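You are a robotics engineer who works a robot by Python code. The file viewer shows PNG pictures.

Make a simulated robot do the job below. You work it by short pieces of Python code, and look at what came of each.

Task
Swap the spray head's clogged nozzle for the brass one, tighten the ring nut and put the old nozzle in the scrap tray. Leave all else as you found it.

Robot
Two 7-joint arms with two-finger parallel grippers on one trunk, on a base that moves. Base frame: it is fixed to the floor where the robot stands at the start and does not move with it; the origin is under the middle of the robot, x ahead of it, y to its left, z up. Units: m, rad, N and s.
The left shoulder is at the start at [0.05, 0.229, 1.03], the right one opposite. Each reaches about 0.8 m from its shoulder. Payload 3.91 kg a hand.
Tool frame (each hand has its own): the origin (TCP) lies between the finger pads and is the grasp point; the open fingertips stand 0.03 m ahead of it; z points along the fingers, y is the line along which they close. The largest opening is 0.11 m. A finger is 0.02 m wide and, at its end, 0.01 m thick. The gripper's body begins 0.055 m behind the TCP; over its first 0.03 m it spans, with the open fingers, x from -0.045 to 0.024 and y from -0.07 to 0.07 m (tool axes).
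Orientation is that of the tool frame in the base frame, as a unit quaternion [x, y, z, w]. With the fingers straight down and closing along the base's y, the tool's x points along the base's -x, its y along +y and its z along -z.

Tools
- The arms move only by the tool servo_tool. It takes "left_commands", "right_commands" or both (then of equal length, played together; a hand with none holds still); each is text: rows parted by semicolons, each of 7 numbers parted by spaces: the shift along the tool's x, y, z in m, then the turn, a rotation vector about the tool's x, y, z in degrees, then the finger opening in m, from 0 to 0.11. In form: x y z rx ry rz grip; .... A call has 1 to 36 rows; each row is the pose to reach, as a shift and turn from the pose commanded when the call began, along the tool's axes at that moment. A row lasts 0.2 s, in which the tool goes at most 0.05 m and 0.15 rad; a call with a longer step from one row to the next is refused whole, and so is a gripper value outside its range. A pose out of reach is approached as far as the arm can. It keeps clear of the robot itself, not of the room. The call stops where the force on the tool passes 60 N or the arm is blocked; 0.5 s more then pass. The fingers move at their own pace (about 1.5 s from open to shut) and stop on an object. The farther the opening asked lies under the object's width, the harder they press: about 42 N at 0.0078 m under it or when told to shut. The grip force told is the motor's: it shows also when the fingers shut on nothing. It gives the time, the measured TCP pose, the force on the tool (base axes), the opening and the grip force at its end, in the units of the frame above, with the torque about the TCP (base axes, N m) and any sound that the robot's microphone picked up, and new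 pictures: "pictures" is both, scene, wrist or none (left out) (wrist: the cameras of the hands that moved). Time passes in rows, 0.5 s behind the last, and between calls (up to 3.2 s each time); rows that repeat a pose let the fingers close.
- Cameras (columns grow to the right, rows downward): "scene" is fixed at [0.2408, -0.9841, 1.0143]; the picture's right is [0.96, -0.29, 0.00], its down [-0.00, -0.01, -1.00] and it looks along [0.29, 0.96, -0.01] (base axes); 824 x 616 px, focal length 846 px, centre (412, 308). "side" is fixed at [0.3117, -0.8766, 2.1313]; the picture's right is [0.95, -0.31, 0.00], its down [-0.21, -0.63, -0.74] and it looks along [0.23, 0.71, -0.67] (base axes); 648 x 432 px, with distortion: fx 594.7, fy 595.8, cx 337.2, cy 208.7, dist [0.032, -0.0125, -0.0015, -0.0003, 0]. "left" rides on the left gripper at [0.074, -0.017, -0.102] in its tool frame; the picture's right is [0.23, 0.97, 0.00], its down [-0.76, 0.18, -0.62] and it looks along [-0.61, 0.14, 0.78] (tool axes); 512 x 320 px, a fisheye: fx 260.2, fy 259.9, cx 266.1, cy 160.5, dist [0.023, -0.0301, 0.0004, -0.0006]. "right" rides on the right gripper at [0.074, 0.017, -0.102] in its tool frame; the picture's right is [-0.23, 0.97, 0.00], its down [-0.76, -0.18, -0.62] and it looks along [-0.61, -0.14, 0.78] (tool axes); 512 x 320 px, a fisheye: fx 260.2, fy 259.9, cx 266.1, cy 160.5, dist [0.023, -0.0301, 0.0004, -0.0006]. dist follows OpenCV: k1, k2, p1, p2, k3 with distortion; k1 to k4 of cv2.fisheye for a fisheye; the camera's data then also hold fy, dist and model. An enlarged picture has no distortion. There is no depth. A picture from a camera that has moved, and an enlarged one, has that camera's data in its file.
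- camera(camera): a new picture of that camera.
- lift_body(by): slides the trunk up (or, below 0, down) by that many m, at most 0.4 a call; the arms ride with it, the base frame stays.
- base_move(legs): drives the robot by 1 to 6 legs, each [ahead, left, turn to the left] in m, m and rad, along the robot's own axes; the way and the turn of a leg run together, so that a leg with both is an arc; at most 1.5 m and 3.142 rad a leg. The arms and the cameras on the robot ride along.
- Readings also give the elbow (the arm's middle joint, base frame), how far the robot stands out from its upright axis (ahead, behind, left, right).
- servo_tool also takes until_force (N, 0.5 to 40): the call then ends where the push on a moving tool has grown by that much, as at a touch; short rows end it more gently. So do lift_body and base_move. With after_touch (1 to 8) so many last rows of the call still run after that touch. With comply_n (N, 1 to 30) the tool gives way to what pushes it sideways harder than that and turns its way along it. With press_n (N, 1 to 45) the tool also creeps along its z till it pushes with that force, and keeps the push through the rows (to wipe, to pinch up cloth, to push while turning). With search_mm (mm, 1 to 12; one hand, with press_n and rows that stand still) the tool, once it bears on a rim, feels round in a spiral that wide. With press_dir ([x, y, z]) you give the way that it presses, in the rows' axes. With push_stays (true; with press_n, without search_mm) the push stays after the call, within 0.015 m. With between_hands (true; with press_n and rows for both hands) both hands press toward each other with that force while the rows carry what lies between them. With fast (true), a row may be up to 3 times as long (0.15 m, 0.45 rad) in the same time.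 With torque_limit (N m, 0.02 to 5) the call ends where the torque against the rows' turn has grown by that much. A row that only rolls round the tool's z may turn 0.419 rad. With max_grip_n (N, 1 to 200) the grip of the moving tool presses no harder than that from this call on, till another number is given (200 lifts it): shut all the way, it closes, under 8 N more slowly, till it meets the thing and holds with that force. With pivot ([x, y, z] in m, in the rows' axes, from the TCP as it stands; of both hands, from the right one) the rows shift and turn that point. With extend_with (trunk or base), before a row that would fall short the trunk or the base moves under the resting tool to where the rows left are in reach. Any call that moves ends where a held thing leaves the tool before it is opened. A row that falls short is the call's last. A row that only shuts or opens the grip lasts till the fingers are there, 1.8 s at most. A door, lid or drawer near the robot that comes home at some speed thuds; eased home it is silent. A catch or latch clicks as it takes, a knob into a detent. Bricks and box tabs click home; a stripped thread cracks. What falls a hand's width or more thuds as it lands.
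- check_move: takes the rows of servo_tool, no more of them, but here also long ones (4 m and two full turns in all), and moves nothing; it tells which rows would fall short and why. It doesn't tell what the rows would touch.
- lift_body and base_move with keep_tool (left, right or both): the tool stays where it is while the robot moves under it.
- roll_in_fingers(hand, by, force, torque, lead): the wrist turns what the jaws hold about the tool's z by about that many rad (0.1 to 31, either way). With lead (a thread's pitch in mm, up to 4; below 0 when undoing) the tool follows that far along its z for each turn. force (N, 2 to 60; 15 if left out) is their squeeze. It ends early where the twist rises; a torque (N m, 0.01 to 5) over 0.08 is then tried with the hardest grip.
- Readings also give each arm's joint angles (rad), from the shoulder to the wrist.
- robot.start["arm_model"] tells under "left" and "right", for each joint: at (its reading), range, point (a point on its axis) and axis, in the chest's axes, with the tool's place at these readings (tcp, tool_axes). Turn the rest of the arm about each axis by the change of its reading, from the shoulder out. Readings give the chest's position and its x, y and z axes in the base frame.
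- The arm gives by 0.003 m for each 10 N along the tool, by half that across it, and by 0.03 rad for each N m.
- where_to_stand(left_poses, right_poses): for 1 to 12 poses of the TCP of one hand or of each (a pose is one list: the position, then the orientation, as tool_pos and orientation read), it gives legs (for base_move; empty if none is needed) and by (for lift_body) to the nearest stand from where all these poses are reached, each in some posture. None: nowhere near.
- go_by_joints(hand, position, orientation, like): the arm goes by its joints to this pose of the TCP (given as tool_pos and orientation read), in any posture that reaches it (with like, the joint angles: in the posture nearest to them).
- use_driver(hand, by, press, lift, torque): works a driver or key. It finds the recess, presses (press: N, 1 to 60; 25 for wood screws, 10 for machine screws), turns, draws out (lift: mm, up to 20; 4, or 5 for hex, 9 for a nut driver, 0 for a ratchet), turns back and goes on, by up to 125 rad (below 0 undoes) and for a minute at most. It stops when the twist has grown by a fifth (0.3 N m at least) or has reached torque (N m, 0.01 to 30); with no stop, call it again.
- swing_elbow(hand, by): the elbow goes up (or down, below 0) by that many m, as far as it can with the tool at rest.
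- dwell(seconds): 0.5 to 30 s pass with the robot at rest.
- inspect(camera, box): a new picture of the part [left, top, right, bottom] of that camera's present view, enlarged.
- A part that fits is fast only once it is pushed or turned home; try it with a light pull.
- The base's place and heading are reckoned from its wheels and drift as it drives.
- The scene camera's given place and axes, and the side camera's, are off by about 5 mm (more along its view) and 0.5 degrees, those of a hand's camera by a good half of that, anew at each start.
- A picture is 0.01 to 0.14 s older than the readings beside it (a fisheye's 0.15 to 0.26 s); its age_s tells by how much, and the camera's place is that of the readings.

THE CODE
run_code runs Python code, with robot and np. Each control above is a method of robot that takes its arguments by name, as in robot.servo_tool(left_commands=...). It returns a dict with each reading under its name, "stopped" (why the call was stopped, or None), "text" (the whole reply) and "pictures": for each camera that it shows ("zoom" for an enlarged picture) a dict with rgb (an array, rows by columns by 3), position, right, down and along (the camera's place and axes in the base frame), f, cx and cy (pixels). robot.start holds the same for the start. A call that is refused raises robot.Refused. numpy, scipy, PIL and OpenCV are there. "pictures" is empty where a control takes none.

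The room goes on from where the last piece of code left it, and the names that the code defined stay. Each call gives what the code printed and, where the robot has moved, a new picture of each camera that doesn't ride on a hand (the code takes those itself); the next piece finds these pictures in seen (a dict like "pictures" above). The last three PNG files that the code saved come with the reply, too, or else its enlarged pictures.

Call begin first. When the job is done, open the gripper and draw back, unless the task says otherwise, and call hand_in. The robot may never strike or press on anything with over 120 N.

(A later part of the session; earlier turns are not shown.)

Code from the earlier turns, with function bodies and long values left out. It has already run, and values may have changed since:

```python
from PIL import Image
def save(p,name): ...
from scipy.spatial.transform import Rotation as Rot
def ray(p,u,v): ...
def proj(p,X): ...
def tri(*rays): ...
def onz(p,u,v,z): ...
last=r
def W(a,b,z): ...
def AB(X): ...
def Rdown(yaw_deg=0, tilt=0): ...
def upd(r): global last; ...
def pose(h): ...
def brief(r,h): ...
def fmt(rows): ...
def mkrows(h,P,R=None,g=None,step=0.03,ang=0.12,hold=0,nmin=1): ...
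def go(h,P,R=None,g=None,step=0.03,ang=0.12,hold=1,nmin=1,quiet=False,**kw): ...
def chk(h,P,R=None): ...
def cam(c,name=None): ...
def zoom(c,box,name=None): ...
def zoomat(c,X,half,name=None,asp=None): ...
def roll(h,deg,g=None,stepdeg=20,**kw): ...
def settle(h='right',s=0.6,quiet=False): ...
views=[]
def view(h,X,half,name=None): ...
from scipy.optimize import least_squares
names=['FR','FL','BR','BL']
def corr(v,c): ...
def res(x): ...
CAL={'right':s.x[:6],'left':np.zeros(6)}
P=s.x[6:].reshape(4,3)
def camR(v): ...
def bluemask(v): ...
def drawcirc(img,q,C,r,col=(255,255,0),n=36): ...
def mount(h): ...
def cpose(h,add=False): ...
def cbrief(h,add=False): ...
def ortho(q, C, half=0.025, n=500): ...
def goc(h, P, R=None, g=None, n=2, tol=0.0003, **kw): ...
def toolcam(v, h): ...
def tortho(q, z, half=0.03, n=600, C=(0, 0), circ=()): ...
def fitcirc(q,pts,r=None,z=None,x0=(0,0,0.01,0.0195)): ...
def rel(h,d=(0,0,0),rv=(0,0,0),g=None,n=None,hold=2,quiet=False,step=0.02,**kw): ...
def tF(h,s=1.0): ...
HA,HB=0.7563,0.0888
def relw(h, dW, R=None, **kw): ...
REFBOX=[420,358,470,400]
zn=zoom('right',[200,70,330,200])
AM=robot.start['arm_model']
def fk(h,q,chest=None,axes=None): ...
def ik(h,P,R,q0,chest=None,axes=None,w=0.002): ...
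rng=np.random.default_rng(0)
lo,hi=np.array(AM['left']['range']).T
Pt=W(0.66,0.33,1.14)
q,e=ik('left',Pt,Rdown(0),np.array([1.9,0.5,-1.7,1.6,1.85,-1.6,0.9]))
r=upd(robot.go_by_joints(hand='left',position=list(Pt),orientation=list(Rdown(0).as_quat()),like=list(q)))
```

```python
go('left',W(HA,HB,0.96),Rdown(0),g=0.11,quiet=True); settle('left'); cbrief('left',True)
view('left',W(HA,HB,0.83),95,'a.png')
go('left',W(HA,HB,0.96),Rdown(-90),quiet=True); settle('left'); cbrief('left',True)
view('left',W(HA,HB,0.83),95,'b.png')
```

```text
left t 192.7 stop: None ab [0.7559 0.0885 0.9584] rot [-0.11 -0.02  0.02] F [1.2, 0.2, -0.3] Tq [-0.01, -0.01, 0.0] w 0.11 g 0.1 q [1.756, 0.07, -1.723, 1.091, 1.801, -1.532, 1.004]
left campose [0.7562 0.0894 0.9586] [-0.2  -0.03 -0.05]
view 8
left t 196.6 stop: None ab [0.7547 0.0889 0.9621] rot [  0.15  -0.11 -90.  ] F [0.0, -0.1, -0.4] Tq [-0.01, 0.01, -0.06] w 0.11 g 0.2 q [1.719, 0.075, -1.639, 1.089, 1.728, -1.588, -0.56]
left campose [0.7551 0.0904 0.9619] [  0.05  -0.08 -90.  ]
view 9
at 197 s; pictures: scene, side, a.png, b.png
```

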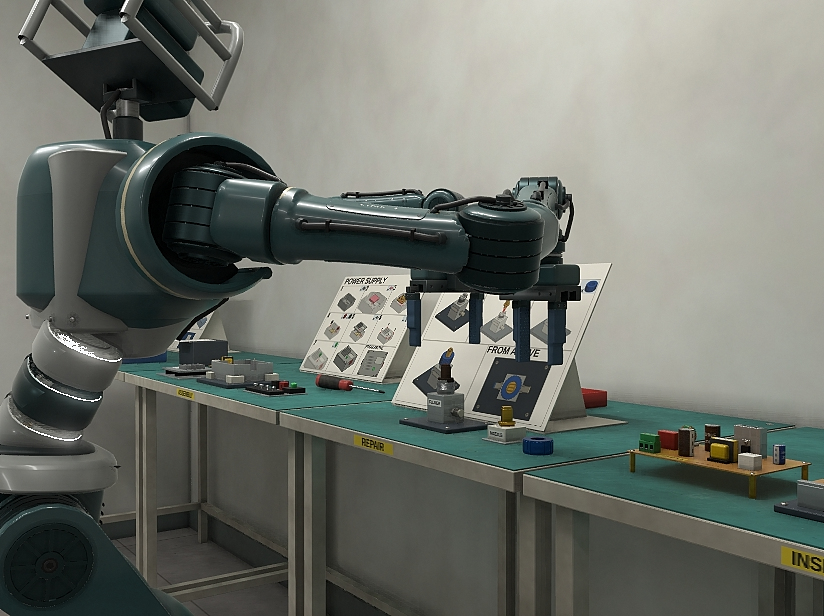

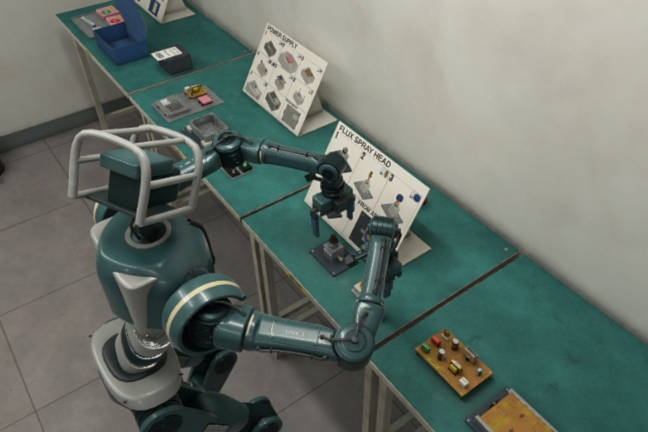

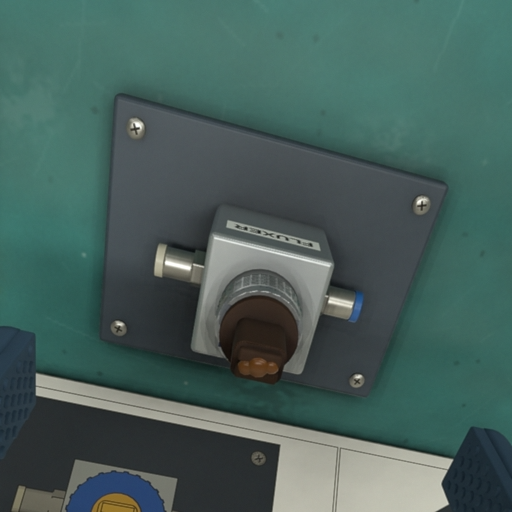

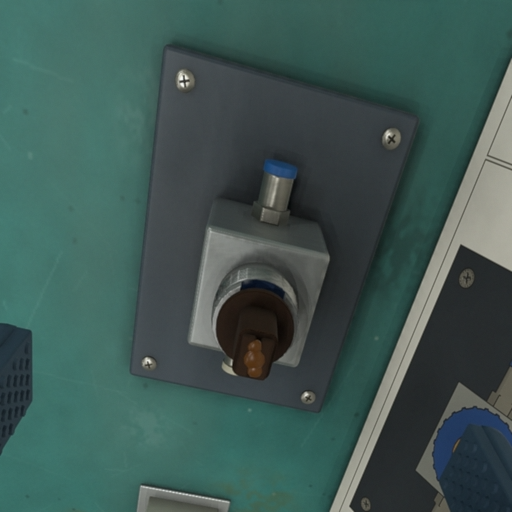

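```python
obsL={8:dict(FR=(135,128.5),FL=(421.5,205),BR=(118.5,328),BL=(357,381)),
9:dict(FL=(184.5,80),BL=(391,138.5),FR=(149,363),BR=(308,397))}
def resL(x):
    out=[]
    for i in obsL:
        q=corr(views[i],x[:6])
        for k,n in enumerate(names): out+=list((proj(q,P[k]+x[6:9])-obsL[i][n])/1.5)
    return np.array(out+list(x[:3]/0.003)+list(x[3:6]/0.005)+list(x[6:9]/0.001))
s=least_squares(resL,np.zeros(9),x_scale=0.001); CAL['left']=s.x[:6]; print(s.x,np.round(s.fun,1))
go('left',W(HA,HB,0.945),Rdown(-90),g=0.035,quiet=True,hold=3); settle('left',quiet=True)
r=go('left',W(HA,HB,0.912),Rdown(-90),step=0.008,until_force=4); settle('left'); cbrief('left',True)
zl=zoom('left',[200,70,330,200],'a.png')
Image.fromarray(tortho(toolcam(zl,'left'),0.012,circ=(0.0125,))).save('b.png')
zoom('scene',[405,340,485,410],'c.png')
```

```text
[0.0015 0.0006 0.0019 0.0001 0.0011 0.0023 0.0002 0.0026 0.0002] [ 0.2 -0.6 -0.2 -0.1 -0.1 -0.1 -0.2 -0.5 -0.4  0.4  0.3  0.5 -0.1  0.
  0.3  0.1  0.5  0.2  0.6  0.   0.2  0.5  0.2  2.6  0.2]
left t 200.1 stop: None ab [0.7558 0.0898 0.9118] rot [ -0.02   0.13 -90.09] F [-0.3, -0.9, 0.2] Tq [0.03, 0.01, 0.04] w 0.0355 g 0.0 q [1.655, 0.077, -1.698, 1.107, 1.7, -1.504, -0.552]
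   > left joints allow a turn about the tool's z of: [2.443, -3.491]
left t 200.7 stop: None ab [0.7557 0.0898 0.9121] rot [ -0.02   0.13 -90.09] F [0.4, 0.0, -0.2] Tq [-0.03, 0.0, -0.02] w 0.0355 g 0.0 q [1.655, 0.079, -1.698, 1.107, 1.7, -1.504, -0.552]
left campose [0.7546 0.09   0.9116] [ -0.03   0.16 -90.09]
at 201 s; pictures: scene, side, a.png, b.png, c.png
```

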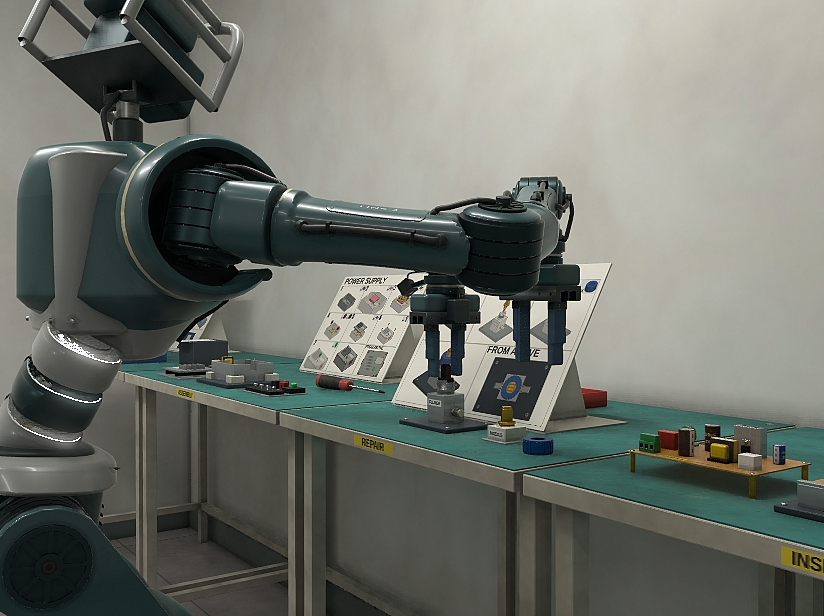

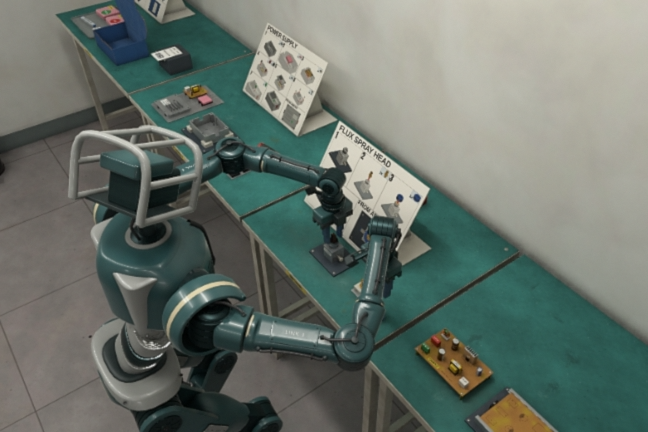

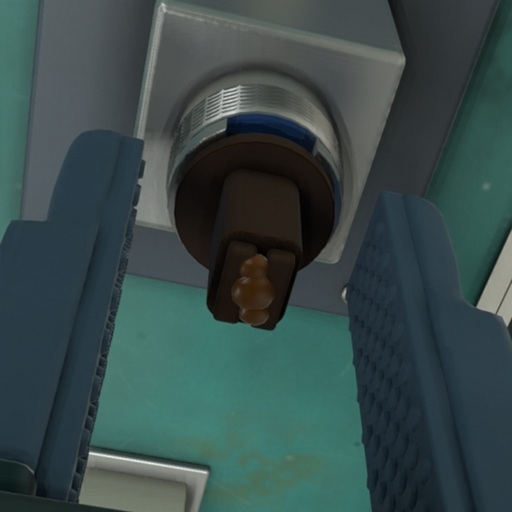

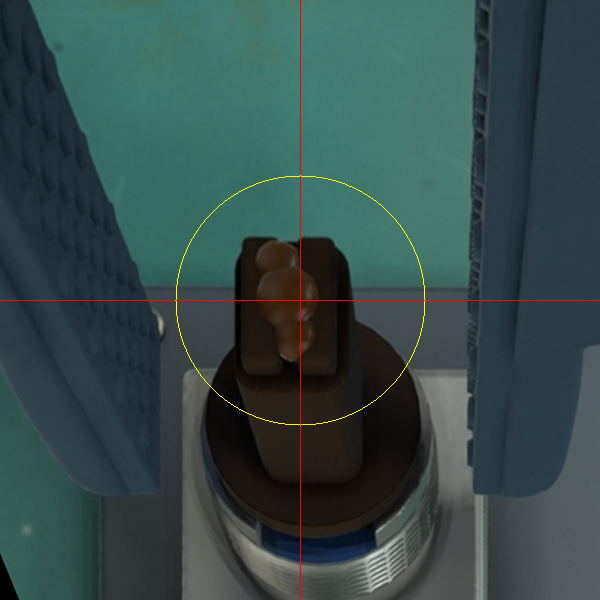

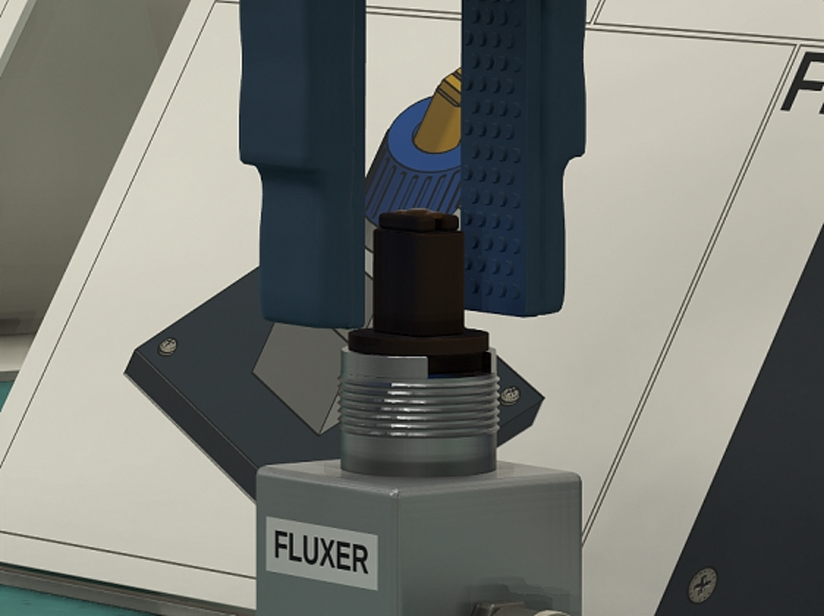

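```python
rel('left',(0.0003,0.0007,0),quiet=True)
rel('left',g=0.0,max_grip_n=20,hold=4); F,_=tF('left')
if abs(F[1])>2.5:
    rel('left',(0,F[1]*0.00015,0),quiet=True); tF('left')
r=rel('left',(0,0,-0.008),n=8,hold=1,until_force=12); tF('left')
zoom('scene',[405,340,485,410],'c.png')
```

```text
left t 204.0 stop: None ab [0.7561 0.0898 0.9122] rot [ -0.02   0.13 -90.09] F [-0.3, 0.7, 0.2] Tq [-0.01, 0.02, -0.02] w 0.0114 g 17.5 q [1.655, 0.079, -1.698, 1.107, 1.7, -1.504, -0.552]
   > left joints allow a turn about the tool's z of: [2.443, -3.491]
   toolF [0.76 1.83 0.4 ] toolTq [ 0.006 -0.019  0.01 ] w 0.0114 g 17.7
left t 207.2 stop: None ab [0.7567 0.0904 0.9199] rot [ -0.02   0.13 -90.09] F [0.2, 0.1, -0.6] Tq [0.01, 0.02, 0.0] w 0.0114 g 17.8 q [1.667, 0.079, -1.688, 1.105, 1.705, -1.518, -0.552]
   > left joints allow a turn about the tool's z of: [2.443, -3.84]
   toolF [ 0.38 -0.19  0.8 ] toolTq [-0.032  0.    -0.01 ] w 0.0114 g 17.9
at 208 s; pictures: scene, side, c.png
```

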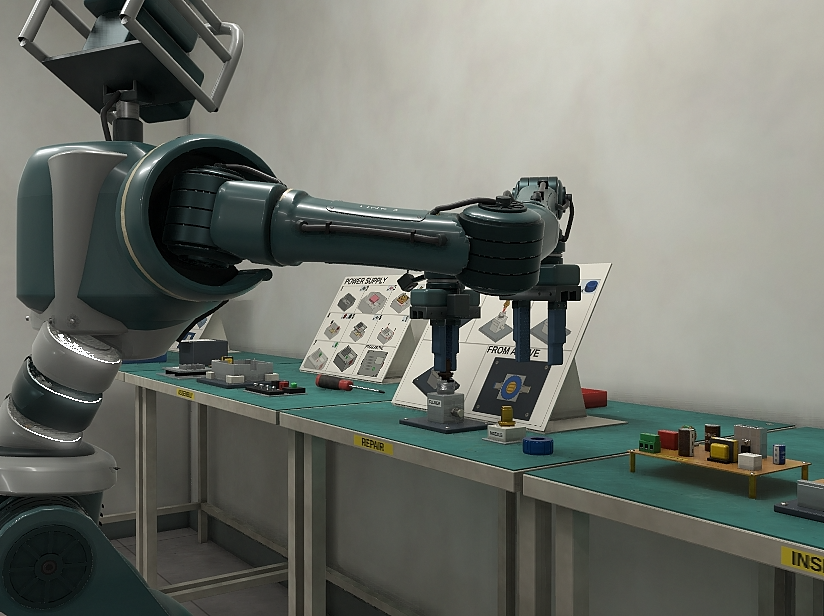

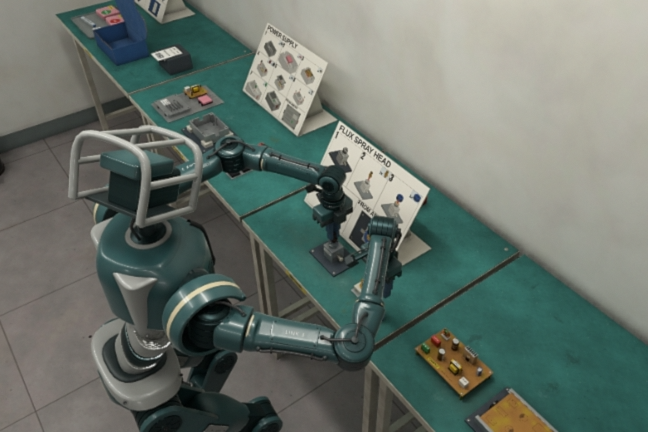

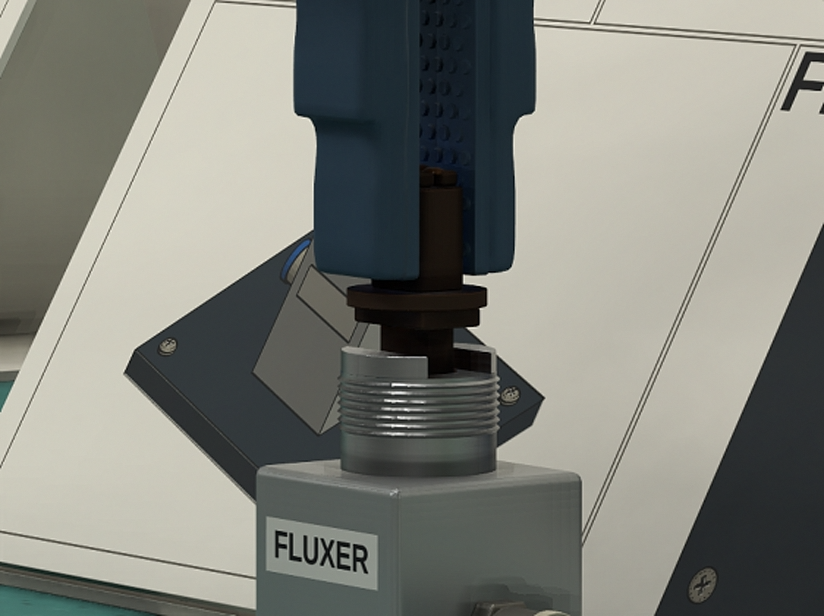

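```python
r=rel('left',(0,0,-0.025),n=8,hold=1,until_force=10)
zoom('scene',[405,335,485,405],'a.png')
go('left',W(HA,HB,0.99),quiet=True)
go('left',W(0.66,0.40,1.05),Rdown(-45))
zoom('scene',REFBOX,'b.png')
```

```text
left t 210.2 stop: None ab [0.7562 0.0898 0.9443] rot [ -0.02   0.13 -90.09] F [0.2, -0.5, 0.1] Tq [0.04, 0.01, -0.02] w 0.0114 g 17.0 q [1.7, 0.079, -1.66, 1.101, 1.721, -1.562, -0.553]
   > left joints allow a turn about the tool's z of: [2.443, -3.665]
left t 213.8 stop: None ab [0.6605 0.399  1.0513] rot [  0.4   -0.29 -44.63] F [0.7, -0.5, -0.1] Tq [0.0, -0.03, -0.06] w 0.0114 g 17.5 q [1.99, 1.031, -1.651, 1.772, 1.834, -1.796, -0.021]
   > left joints allow a turn about the tool's z of: [2.967, -2.967]
at 214 s; pictures: scene, side, a.png, b.png
```

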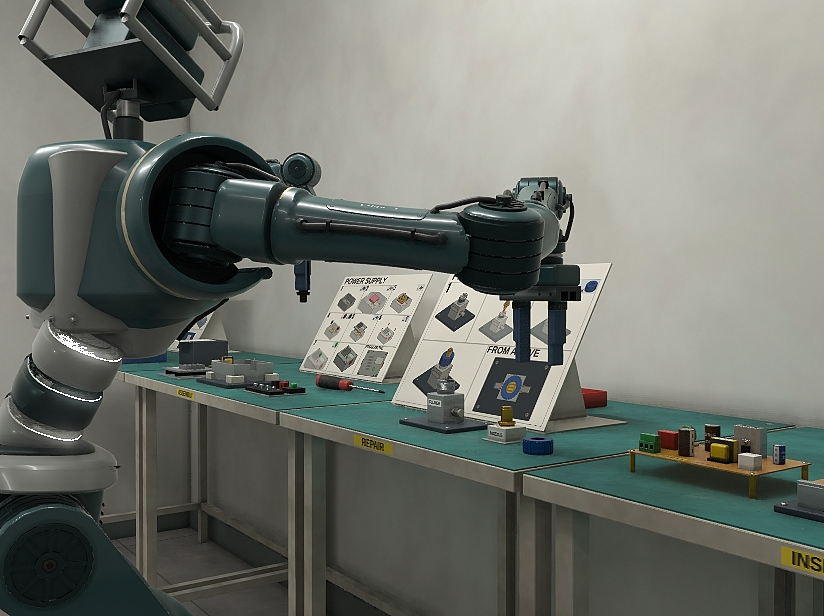

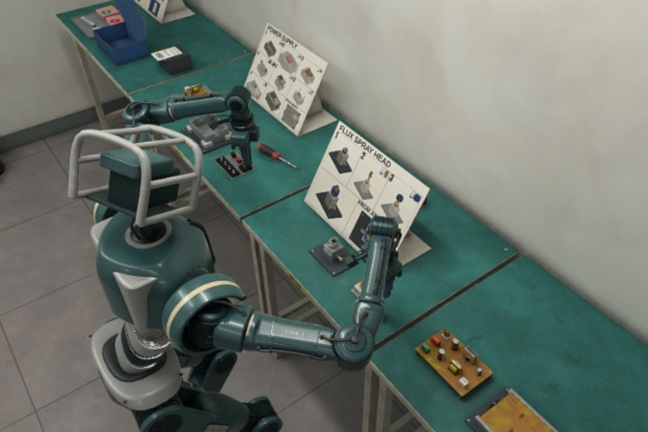

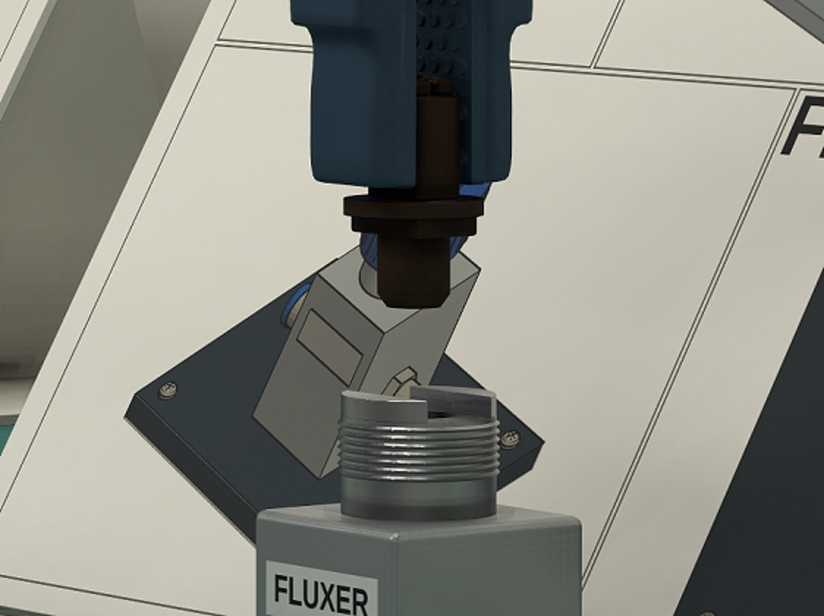

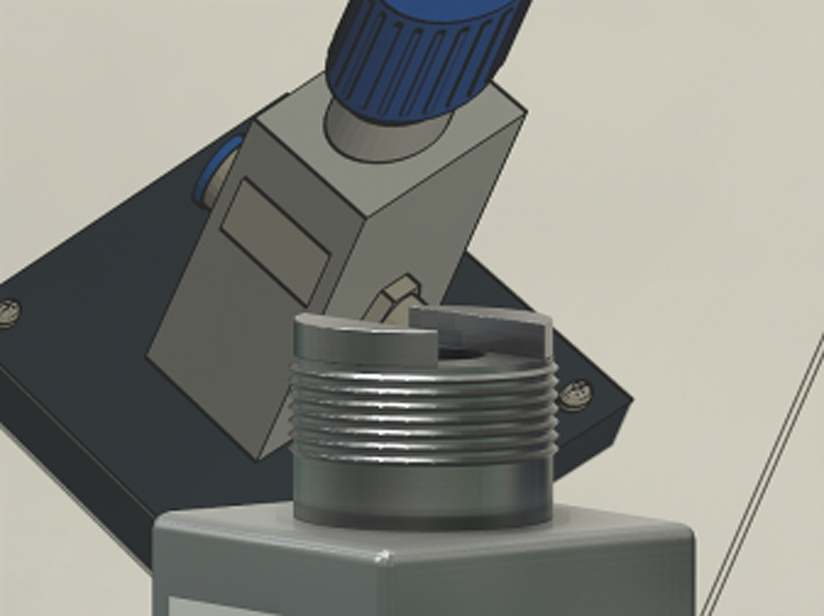

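```python
go('right',W(0.74,-0.05,0.97),Rdown(45),g=0.04,quiet=True)
go('right',W(HA,HB,0.95),Rdown(90),quiet=True); settle(quiet=True)
go('right',W(HA,HB,0.925),Rdown(90),step=0.01,quiet=True); settle(); pc,_=cbrief('right',True)
zs_=zoom('right',[200,50,330,180],'a.png')
zavg=(pc[2]+pose('right')[0][2])/2
Image.fromarray(np.hstack([tortho(toolcam(zs_,'right'),zavg-0.8755,half=0.02,circ=(0.014,)),tortho(toolcam(zs_,'right'),zavg-0.8715,half=0.02,circ=(0.0068,0.014))])).save('b.png')
```

```text
right t 219.9 stop: None ab [0.7562 0.0904 0.9252] rot [-0.17  0.23 90.16] F [0.2, 0.3, 0.0] Tq [0.0, -0.03, 0.03] w 0.0406 g 0.0 q [1.532, 0.143, -1.436, 1.168, 1.485, -1.677, -0.559]
right campose [0.7546 0.0899 0.9246] [-0.07  0.23 90.24]
at 220 s; pictures: scene, side, a.png, b.png
```

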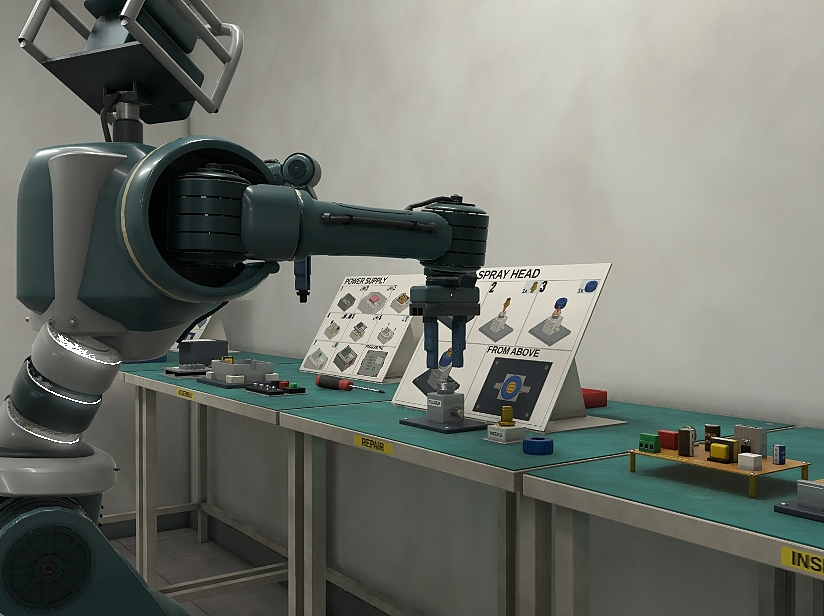

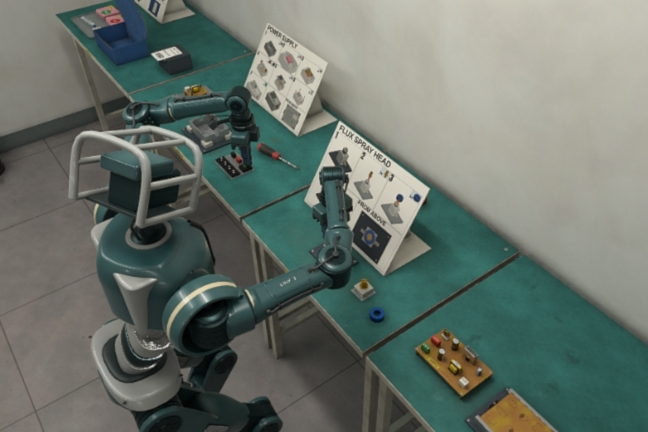

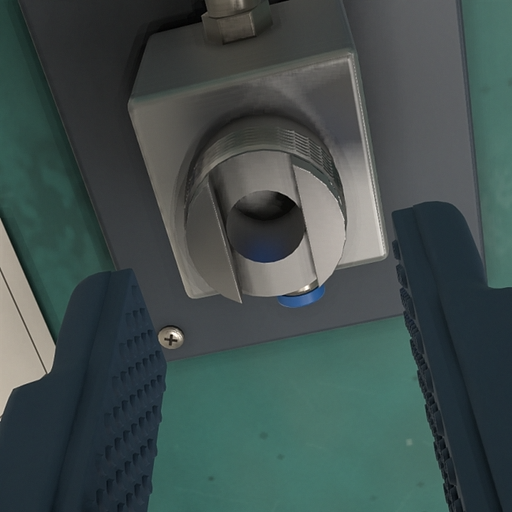

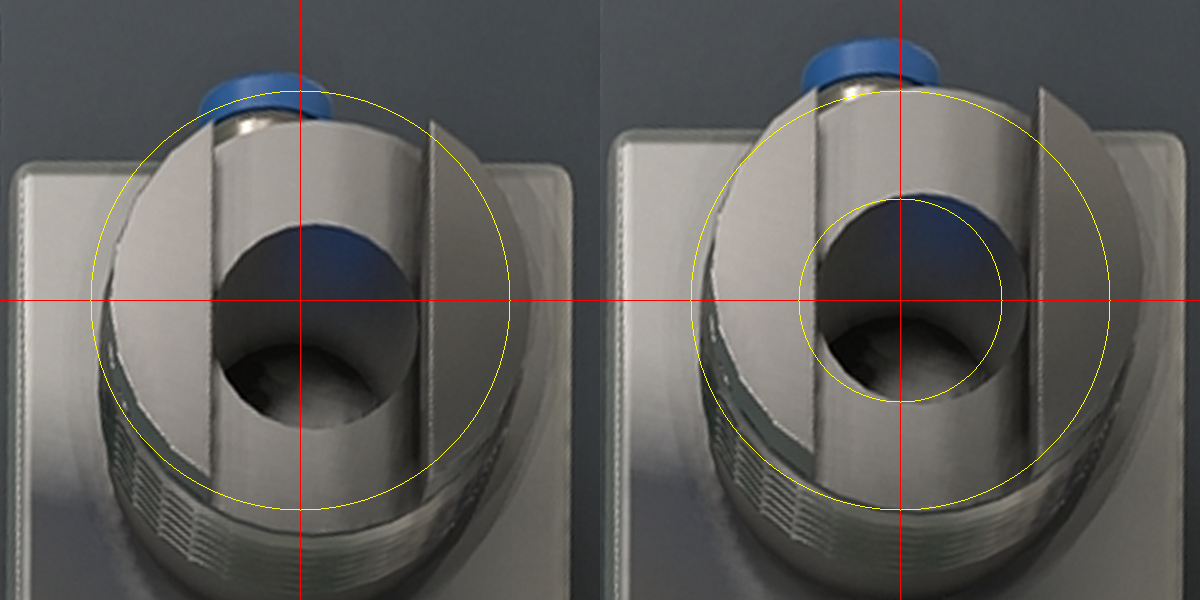

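```python
HA,HB=0.7566,0.0895
BA,BB=0.7466,-0.0708
go('right',W(HA,HB,0.96),Rdown(90),quiet=True)
go('right',W(BA,BB,0.93),Rdown(-29.5),g=0.035,quiet=True); settle(quiet=True)
go('right',W(BA,BB,0.89),Rdown(-29.5),step=0.015,quiet=True); settle(quiet=True)
go('right',W(BA,BB,0.8605),Rdown(-29.5),step=0.006,until_force=4,quiet=True); settle(); pc,_=cbrief('right',True)
zb=zoom('right',[200,60,330,190],'a.png')
zavg=(pc[2]+pose('right')[0][2])/2
Image.fromarray(np.hstack([tortho(toolcam(zb,'right'),zavg-0.8268,half=0.02,circ=(0.0126,)),tortho(toolcam(zb,'right'),zavg-0.8490,half=0.02,circ=(0.006,))])).save('b.png')
zoomat('scene',W(BA,BB,0.84),40,'c.png')
```

```text
right t 229.2 stop: None ab [ 0.7468 -0.0715  0.8597] rot [ -0.04   0.23 -29.76] F [0.1, 0.7, -0.3] Tq [-0.02, -0.01, -0.02] w 0.0357 g 0.0 q [1.347, 0.592, -1.37, 1.47, 1.384, -1.628, 1.372]
right campose [ 0.7466 -0.0721  0.8604] [ -0.06   0.21 -29.61]
at 229 s; pictures: scene, side, a.png, b.png, c.png
```

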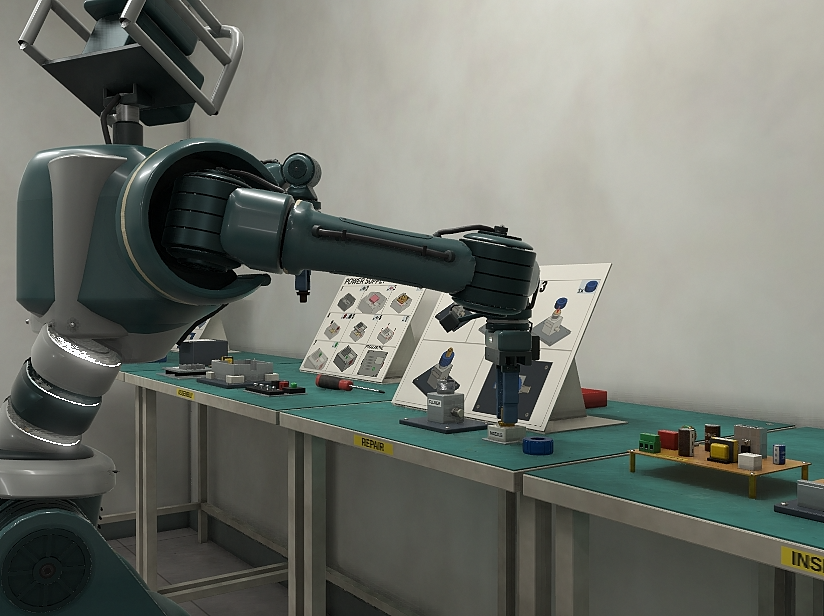

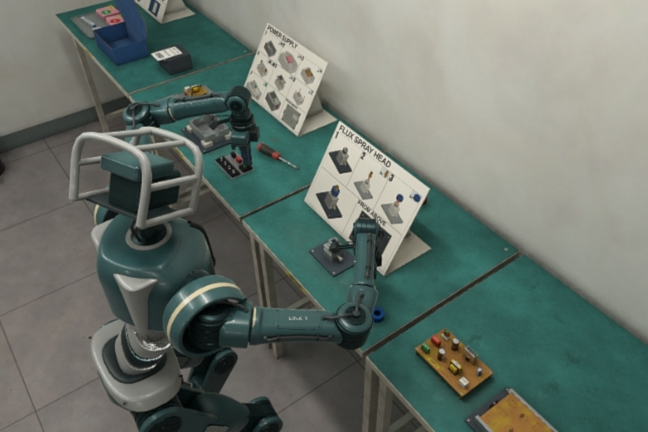

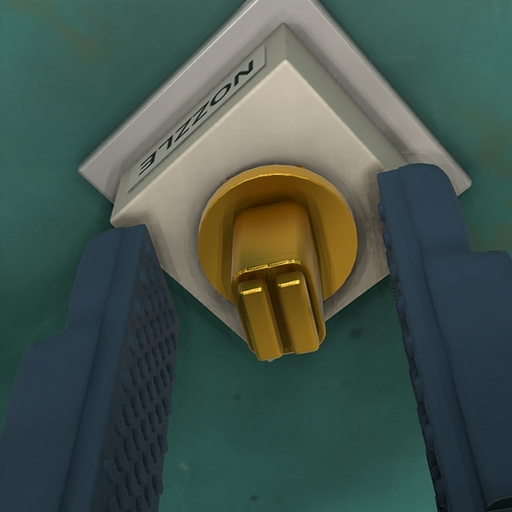

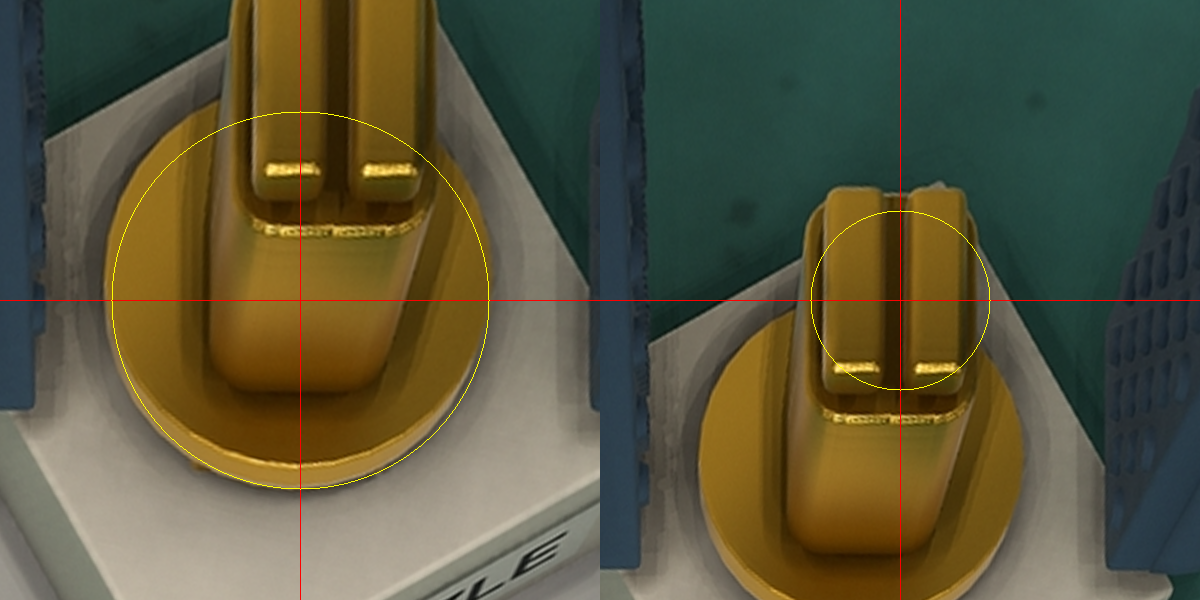

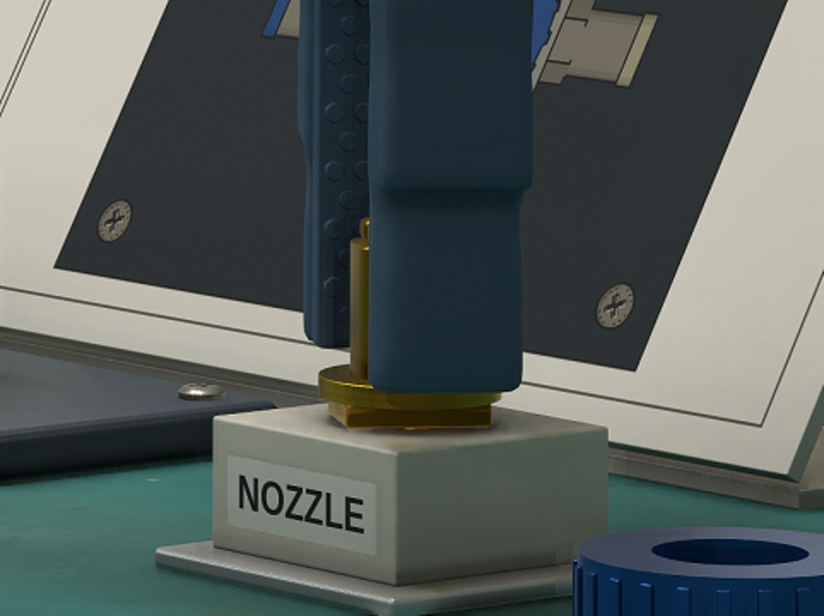

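```python
rel('right',(-0.0008,0.0002,-0.0003),g=0.022,quiet=True)
rel('right',g=0.0,max_grip_n=25,hold=4); F,_=tF('right')
if abs(F[1])>2.5:
    rel('right',(0,F[1]*0.00015,0),quiet=True); tF('right')
r=rel('right',(0,0,-0.03),n=12,hold=1,until_force=8); tF('right')
zb2=zoom('right',[200,60,330,190],'a.png')
Image.fromarray(np.hstack([tortho(toolcam(zb2,'right'),0.0318,half=0.02,circ=(0.0127,)),tortho(toolcam(zb2,'right'),0.0103,half=0.02,circ=(0.006,))])).save('b.png')
zoomat('scene',W(BA,BB,0.85),40,'c.png')
```

```text
right t 232.4 stop: None ab [ 0.7473 -0.072   0.8604] rot [ -0.15   0.21 -29.53] F [0.1, 0.0, 0.2] Tq [-0.01, -0.03, 0.0] w 0.0111 g 23.9 q [1.349, 0.59, -1.368, 1.463, 1.382, -1.63, 1.363]
   > right joints allow a turn about the tool's z of: [1.571, -4.363]
   toolF [-0.13 -0.69 -0.6 ] toolTq [ 0.041  0.002 -0.03 ] w 0.0111 g 24.2
right t 236.4 stop: None ab [ 0.7476 -0.0711  0.8904] rot [ -0.04   0.23 -29.53] F [0.4, -0.6, -1.1] Tq [0.02, -0.02, -0.01] w 0.0111 g 24.2 q [1.393, 0.59, -1.339, 1.473, 1.414, -1.688, 1.372]
   > right joints allow a turn about the tool's z of: [1.571, -4.363]
   toolF [ 0.16 -0.23  0.6 ] toolTq [-0.004 -0.02  -0.01 ] w 0.0111 g 24.5
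at 237 s; pictures: scene, side, a.png, b.png, c.png
```

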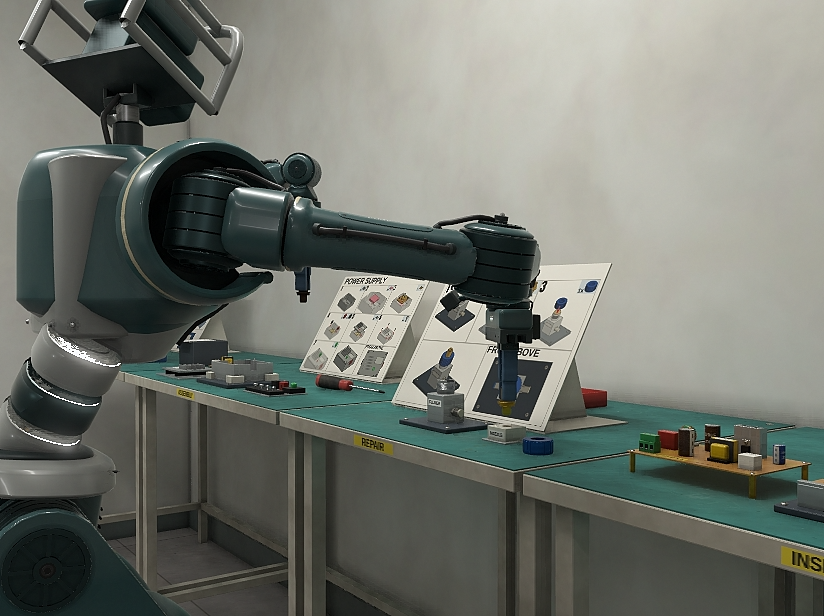

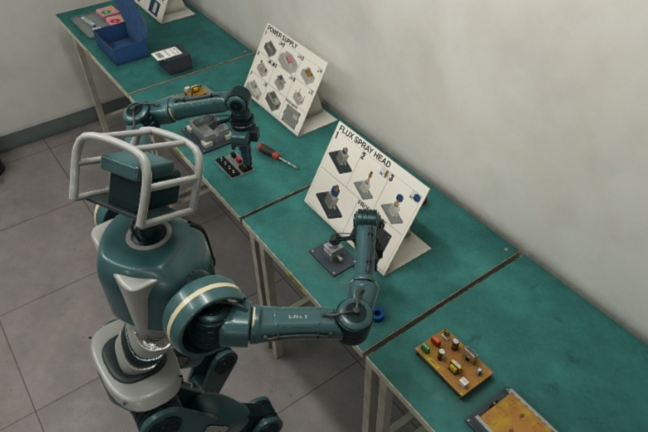

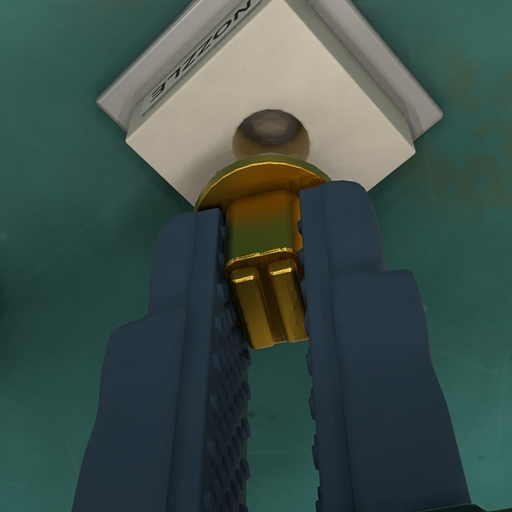

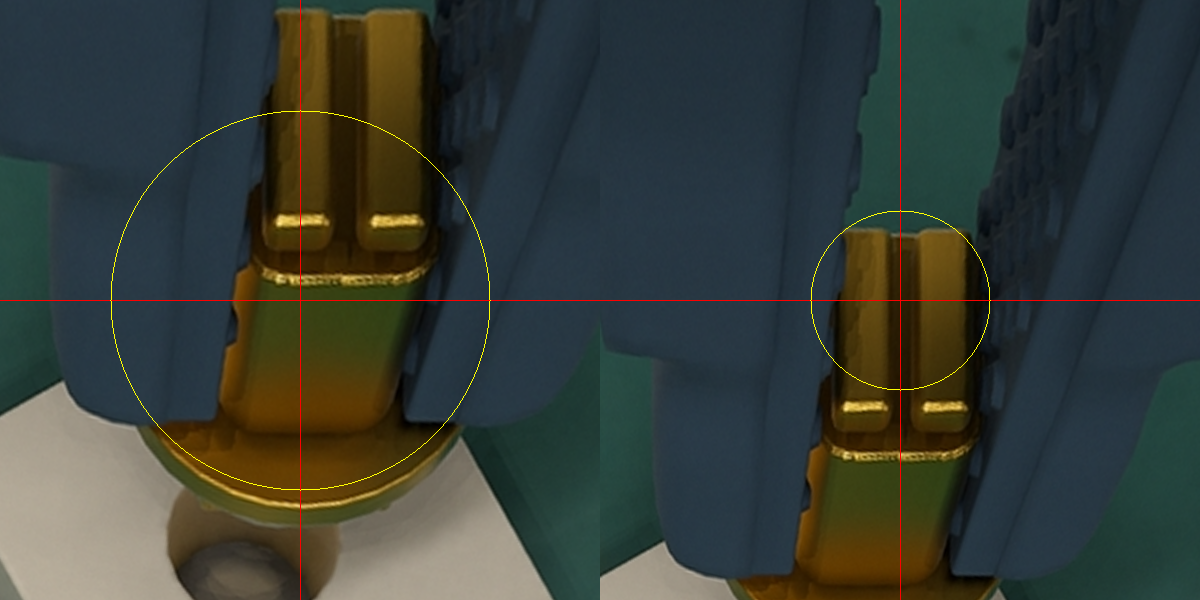

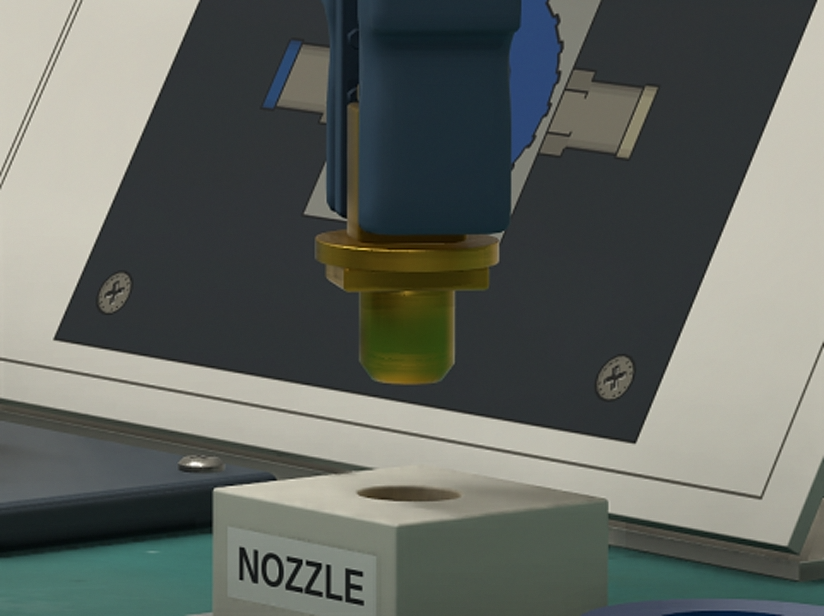

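```python
go('right',W(BA,BB,0.96),quiet=True)
go('right',W(HA,HB+0.001,0.96),Rdown(90),quiet=True); settle(quiet=True)
go('right',W(HA,HB+0.001,0.932),Rdown(90),step=0.007,quiet=True,until_force=3); settle(); pc,_=cbrief('right',True)
zb3=zoom('right',[200,50,330,180],'a.png')
zavg=(pc[2]+pose('right')[0][2])/2
Image.fromarray(np.hstack([tortho(toolcam(zb3,'right'),zavg-0.8755,half=0.02,circ=(0.014,)),tortho(toolcam(zb3,'right'),zavg-0.8715,half=0.02,circ=(0.007,0.014))])).save('b.png')
zoom('scene',REFBOX,'c.png')
```

```text
right t 245.4 stop: None ab [0.7573 0.0886 0.9299] rot [-0.11 -0.15 89.91] F [0.4, 0.4, -0.2] Tq [0.0, -0.01, -0.03] w 0.0111 g 23.9 q [1.511, 0.141, -1.384, 1.162, 1.443, -1.71, -0.562]
right campose [0.7565 0.0884 0.9315] [-0.12  0.03 89.94]
at 245 s; pictures: scene, side, a.png, b.png, c.png
```

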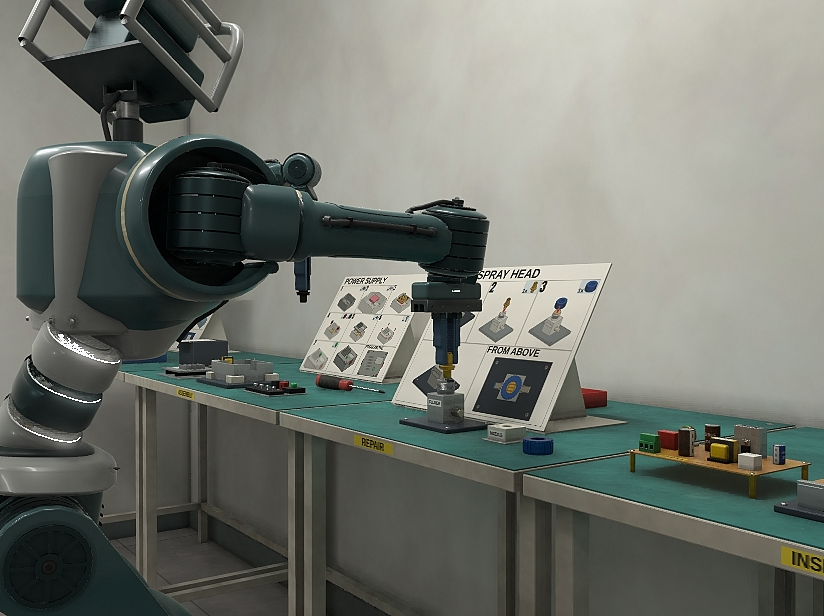

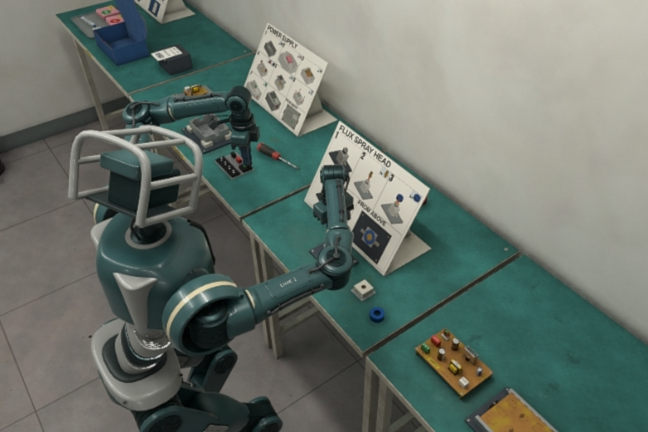

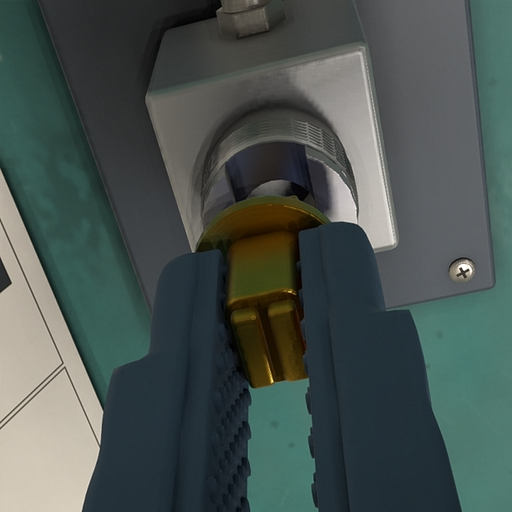

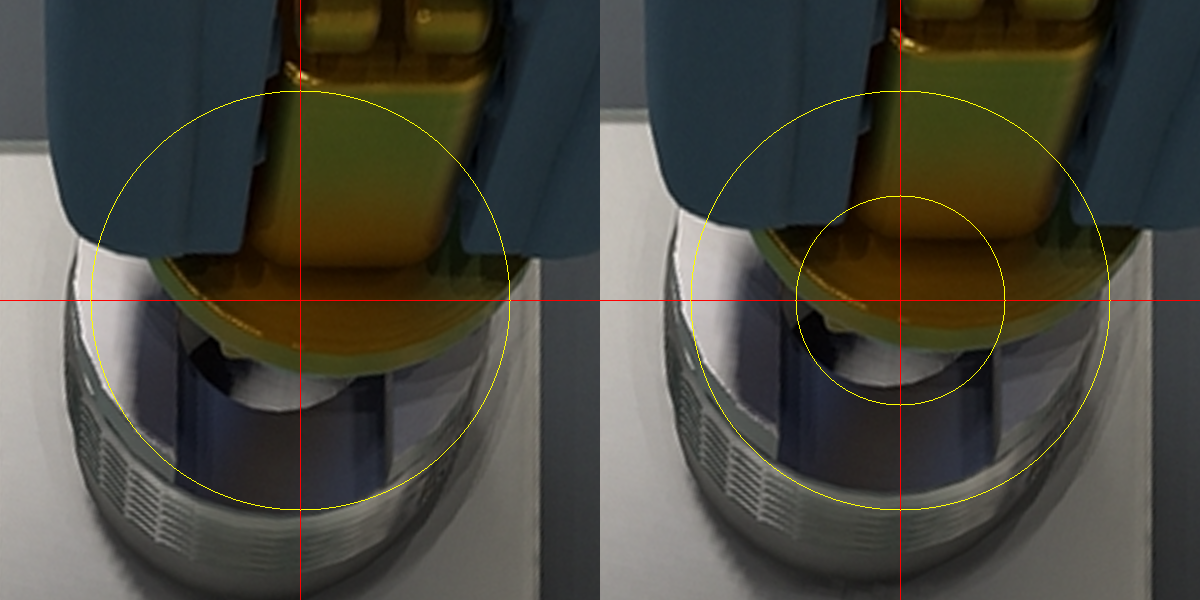

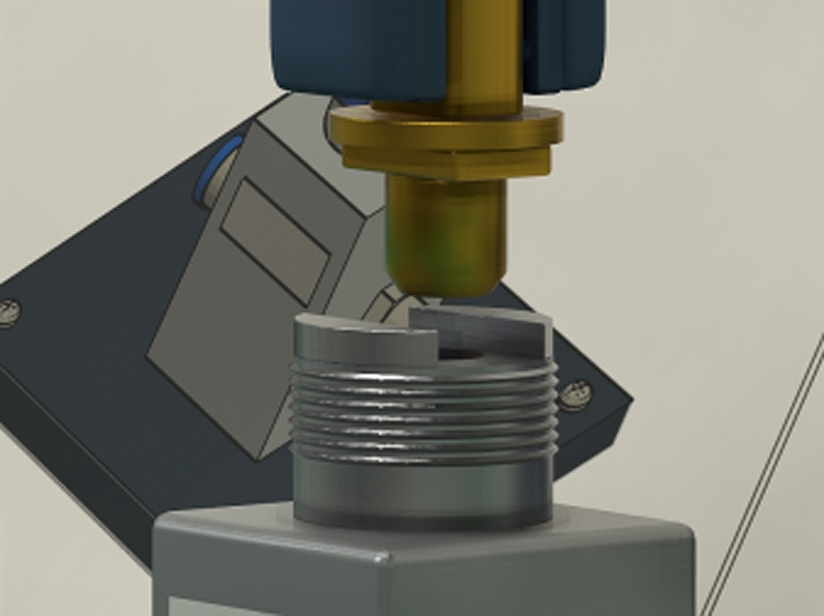

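```python
rel('right',(-0.0023,0.0014,0),quiet=True); settle(); pc,_=cbrief('right',True)
zb3=zoom('right',[200,50,330,180])
Image.fromarray(np.hstack([tortho(toolcam(zb3,'right'),zavg-0.8755,half=0.02,circ=(0.014,)),tortho(toolcam(zb3,'right'),zavg-0.8715,half=0.02,circ=(0.007,0.014))])).save('b.png')
zoom('scene',REFBOX,'c.png')
```

```text
right t 246.7 stop: None ab [0.7562 0.0927 0.9307] rot [-0.11 -0.15 89.91] F [-1.0, -0.3, -0.3] Tq [0.03, 0.03, -0.02] w 0.0111 g 24.1 q [1.511, 0.136, -1.384, 1.164, 1.443, -1.71, -0.557]
right campose [0.7557 0.0905 0.9303] [-0.12  0.01 89.96]
at 247 s; pictures: scene, side, b.png, c.png
```

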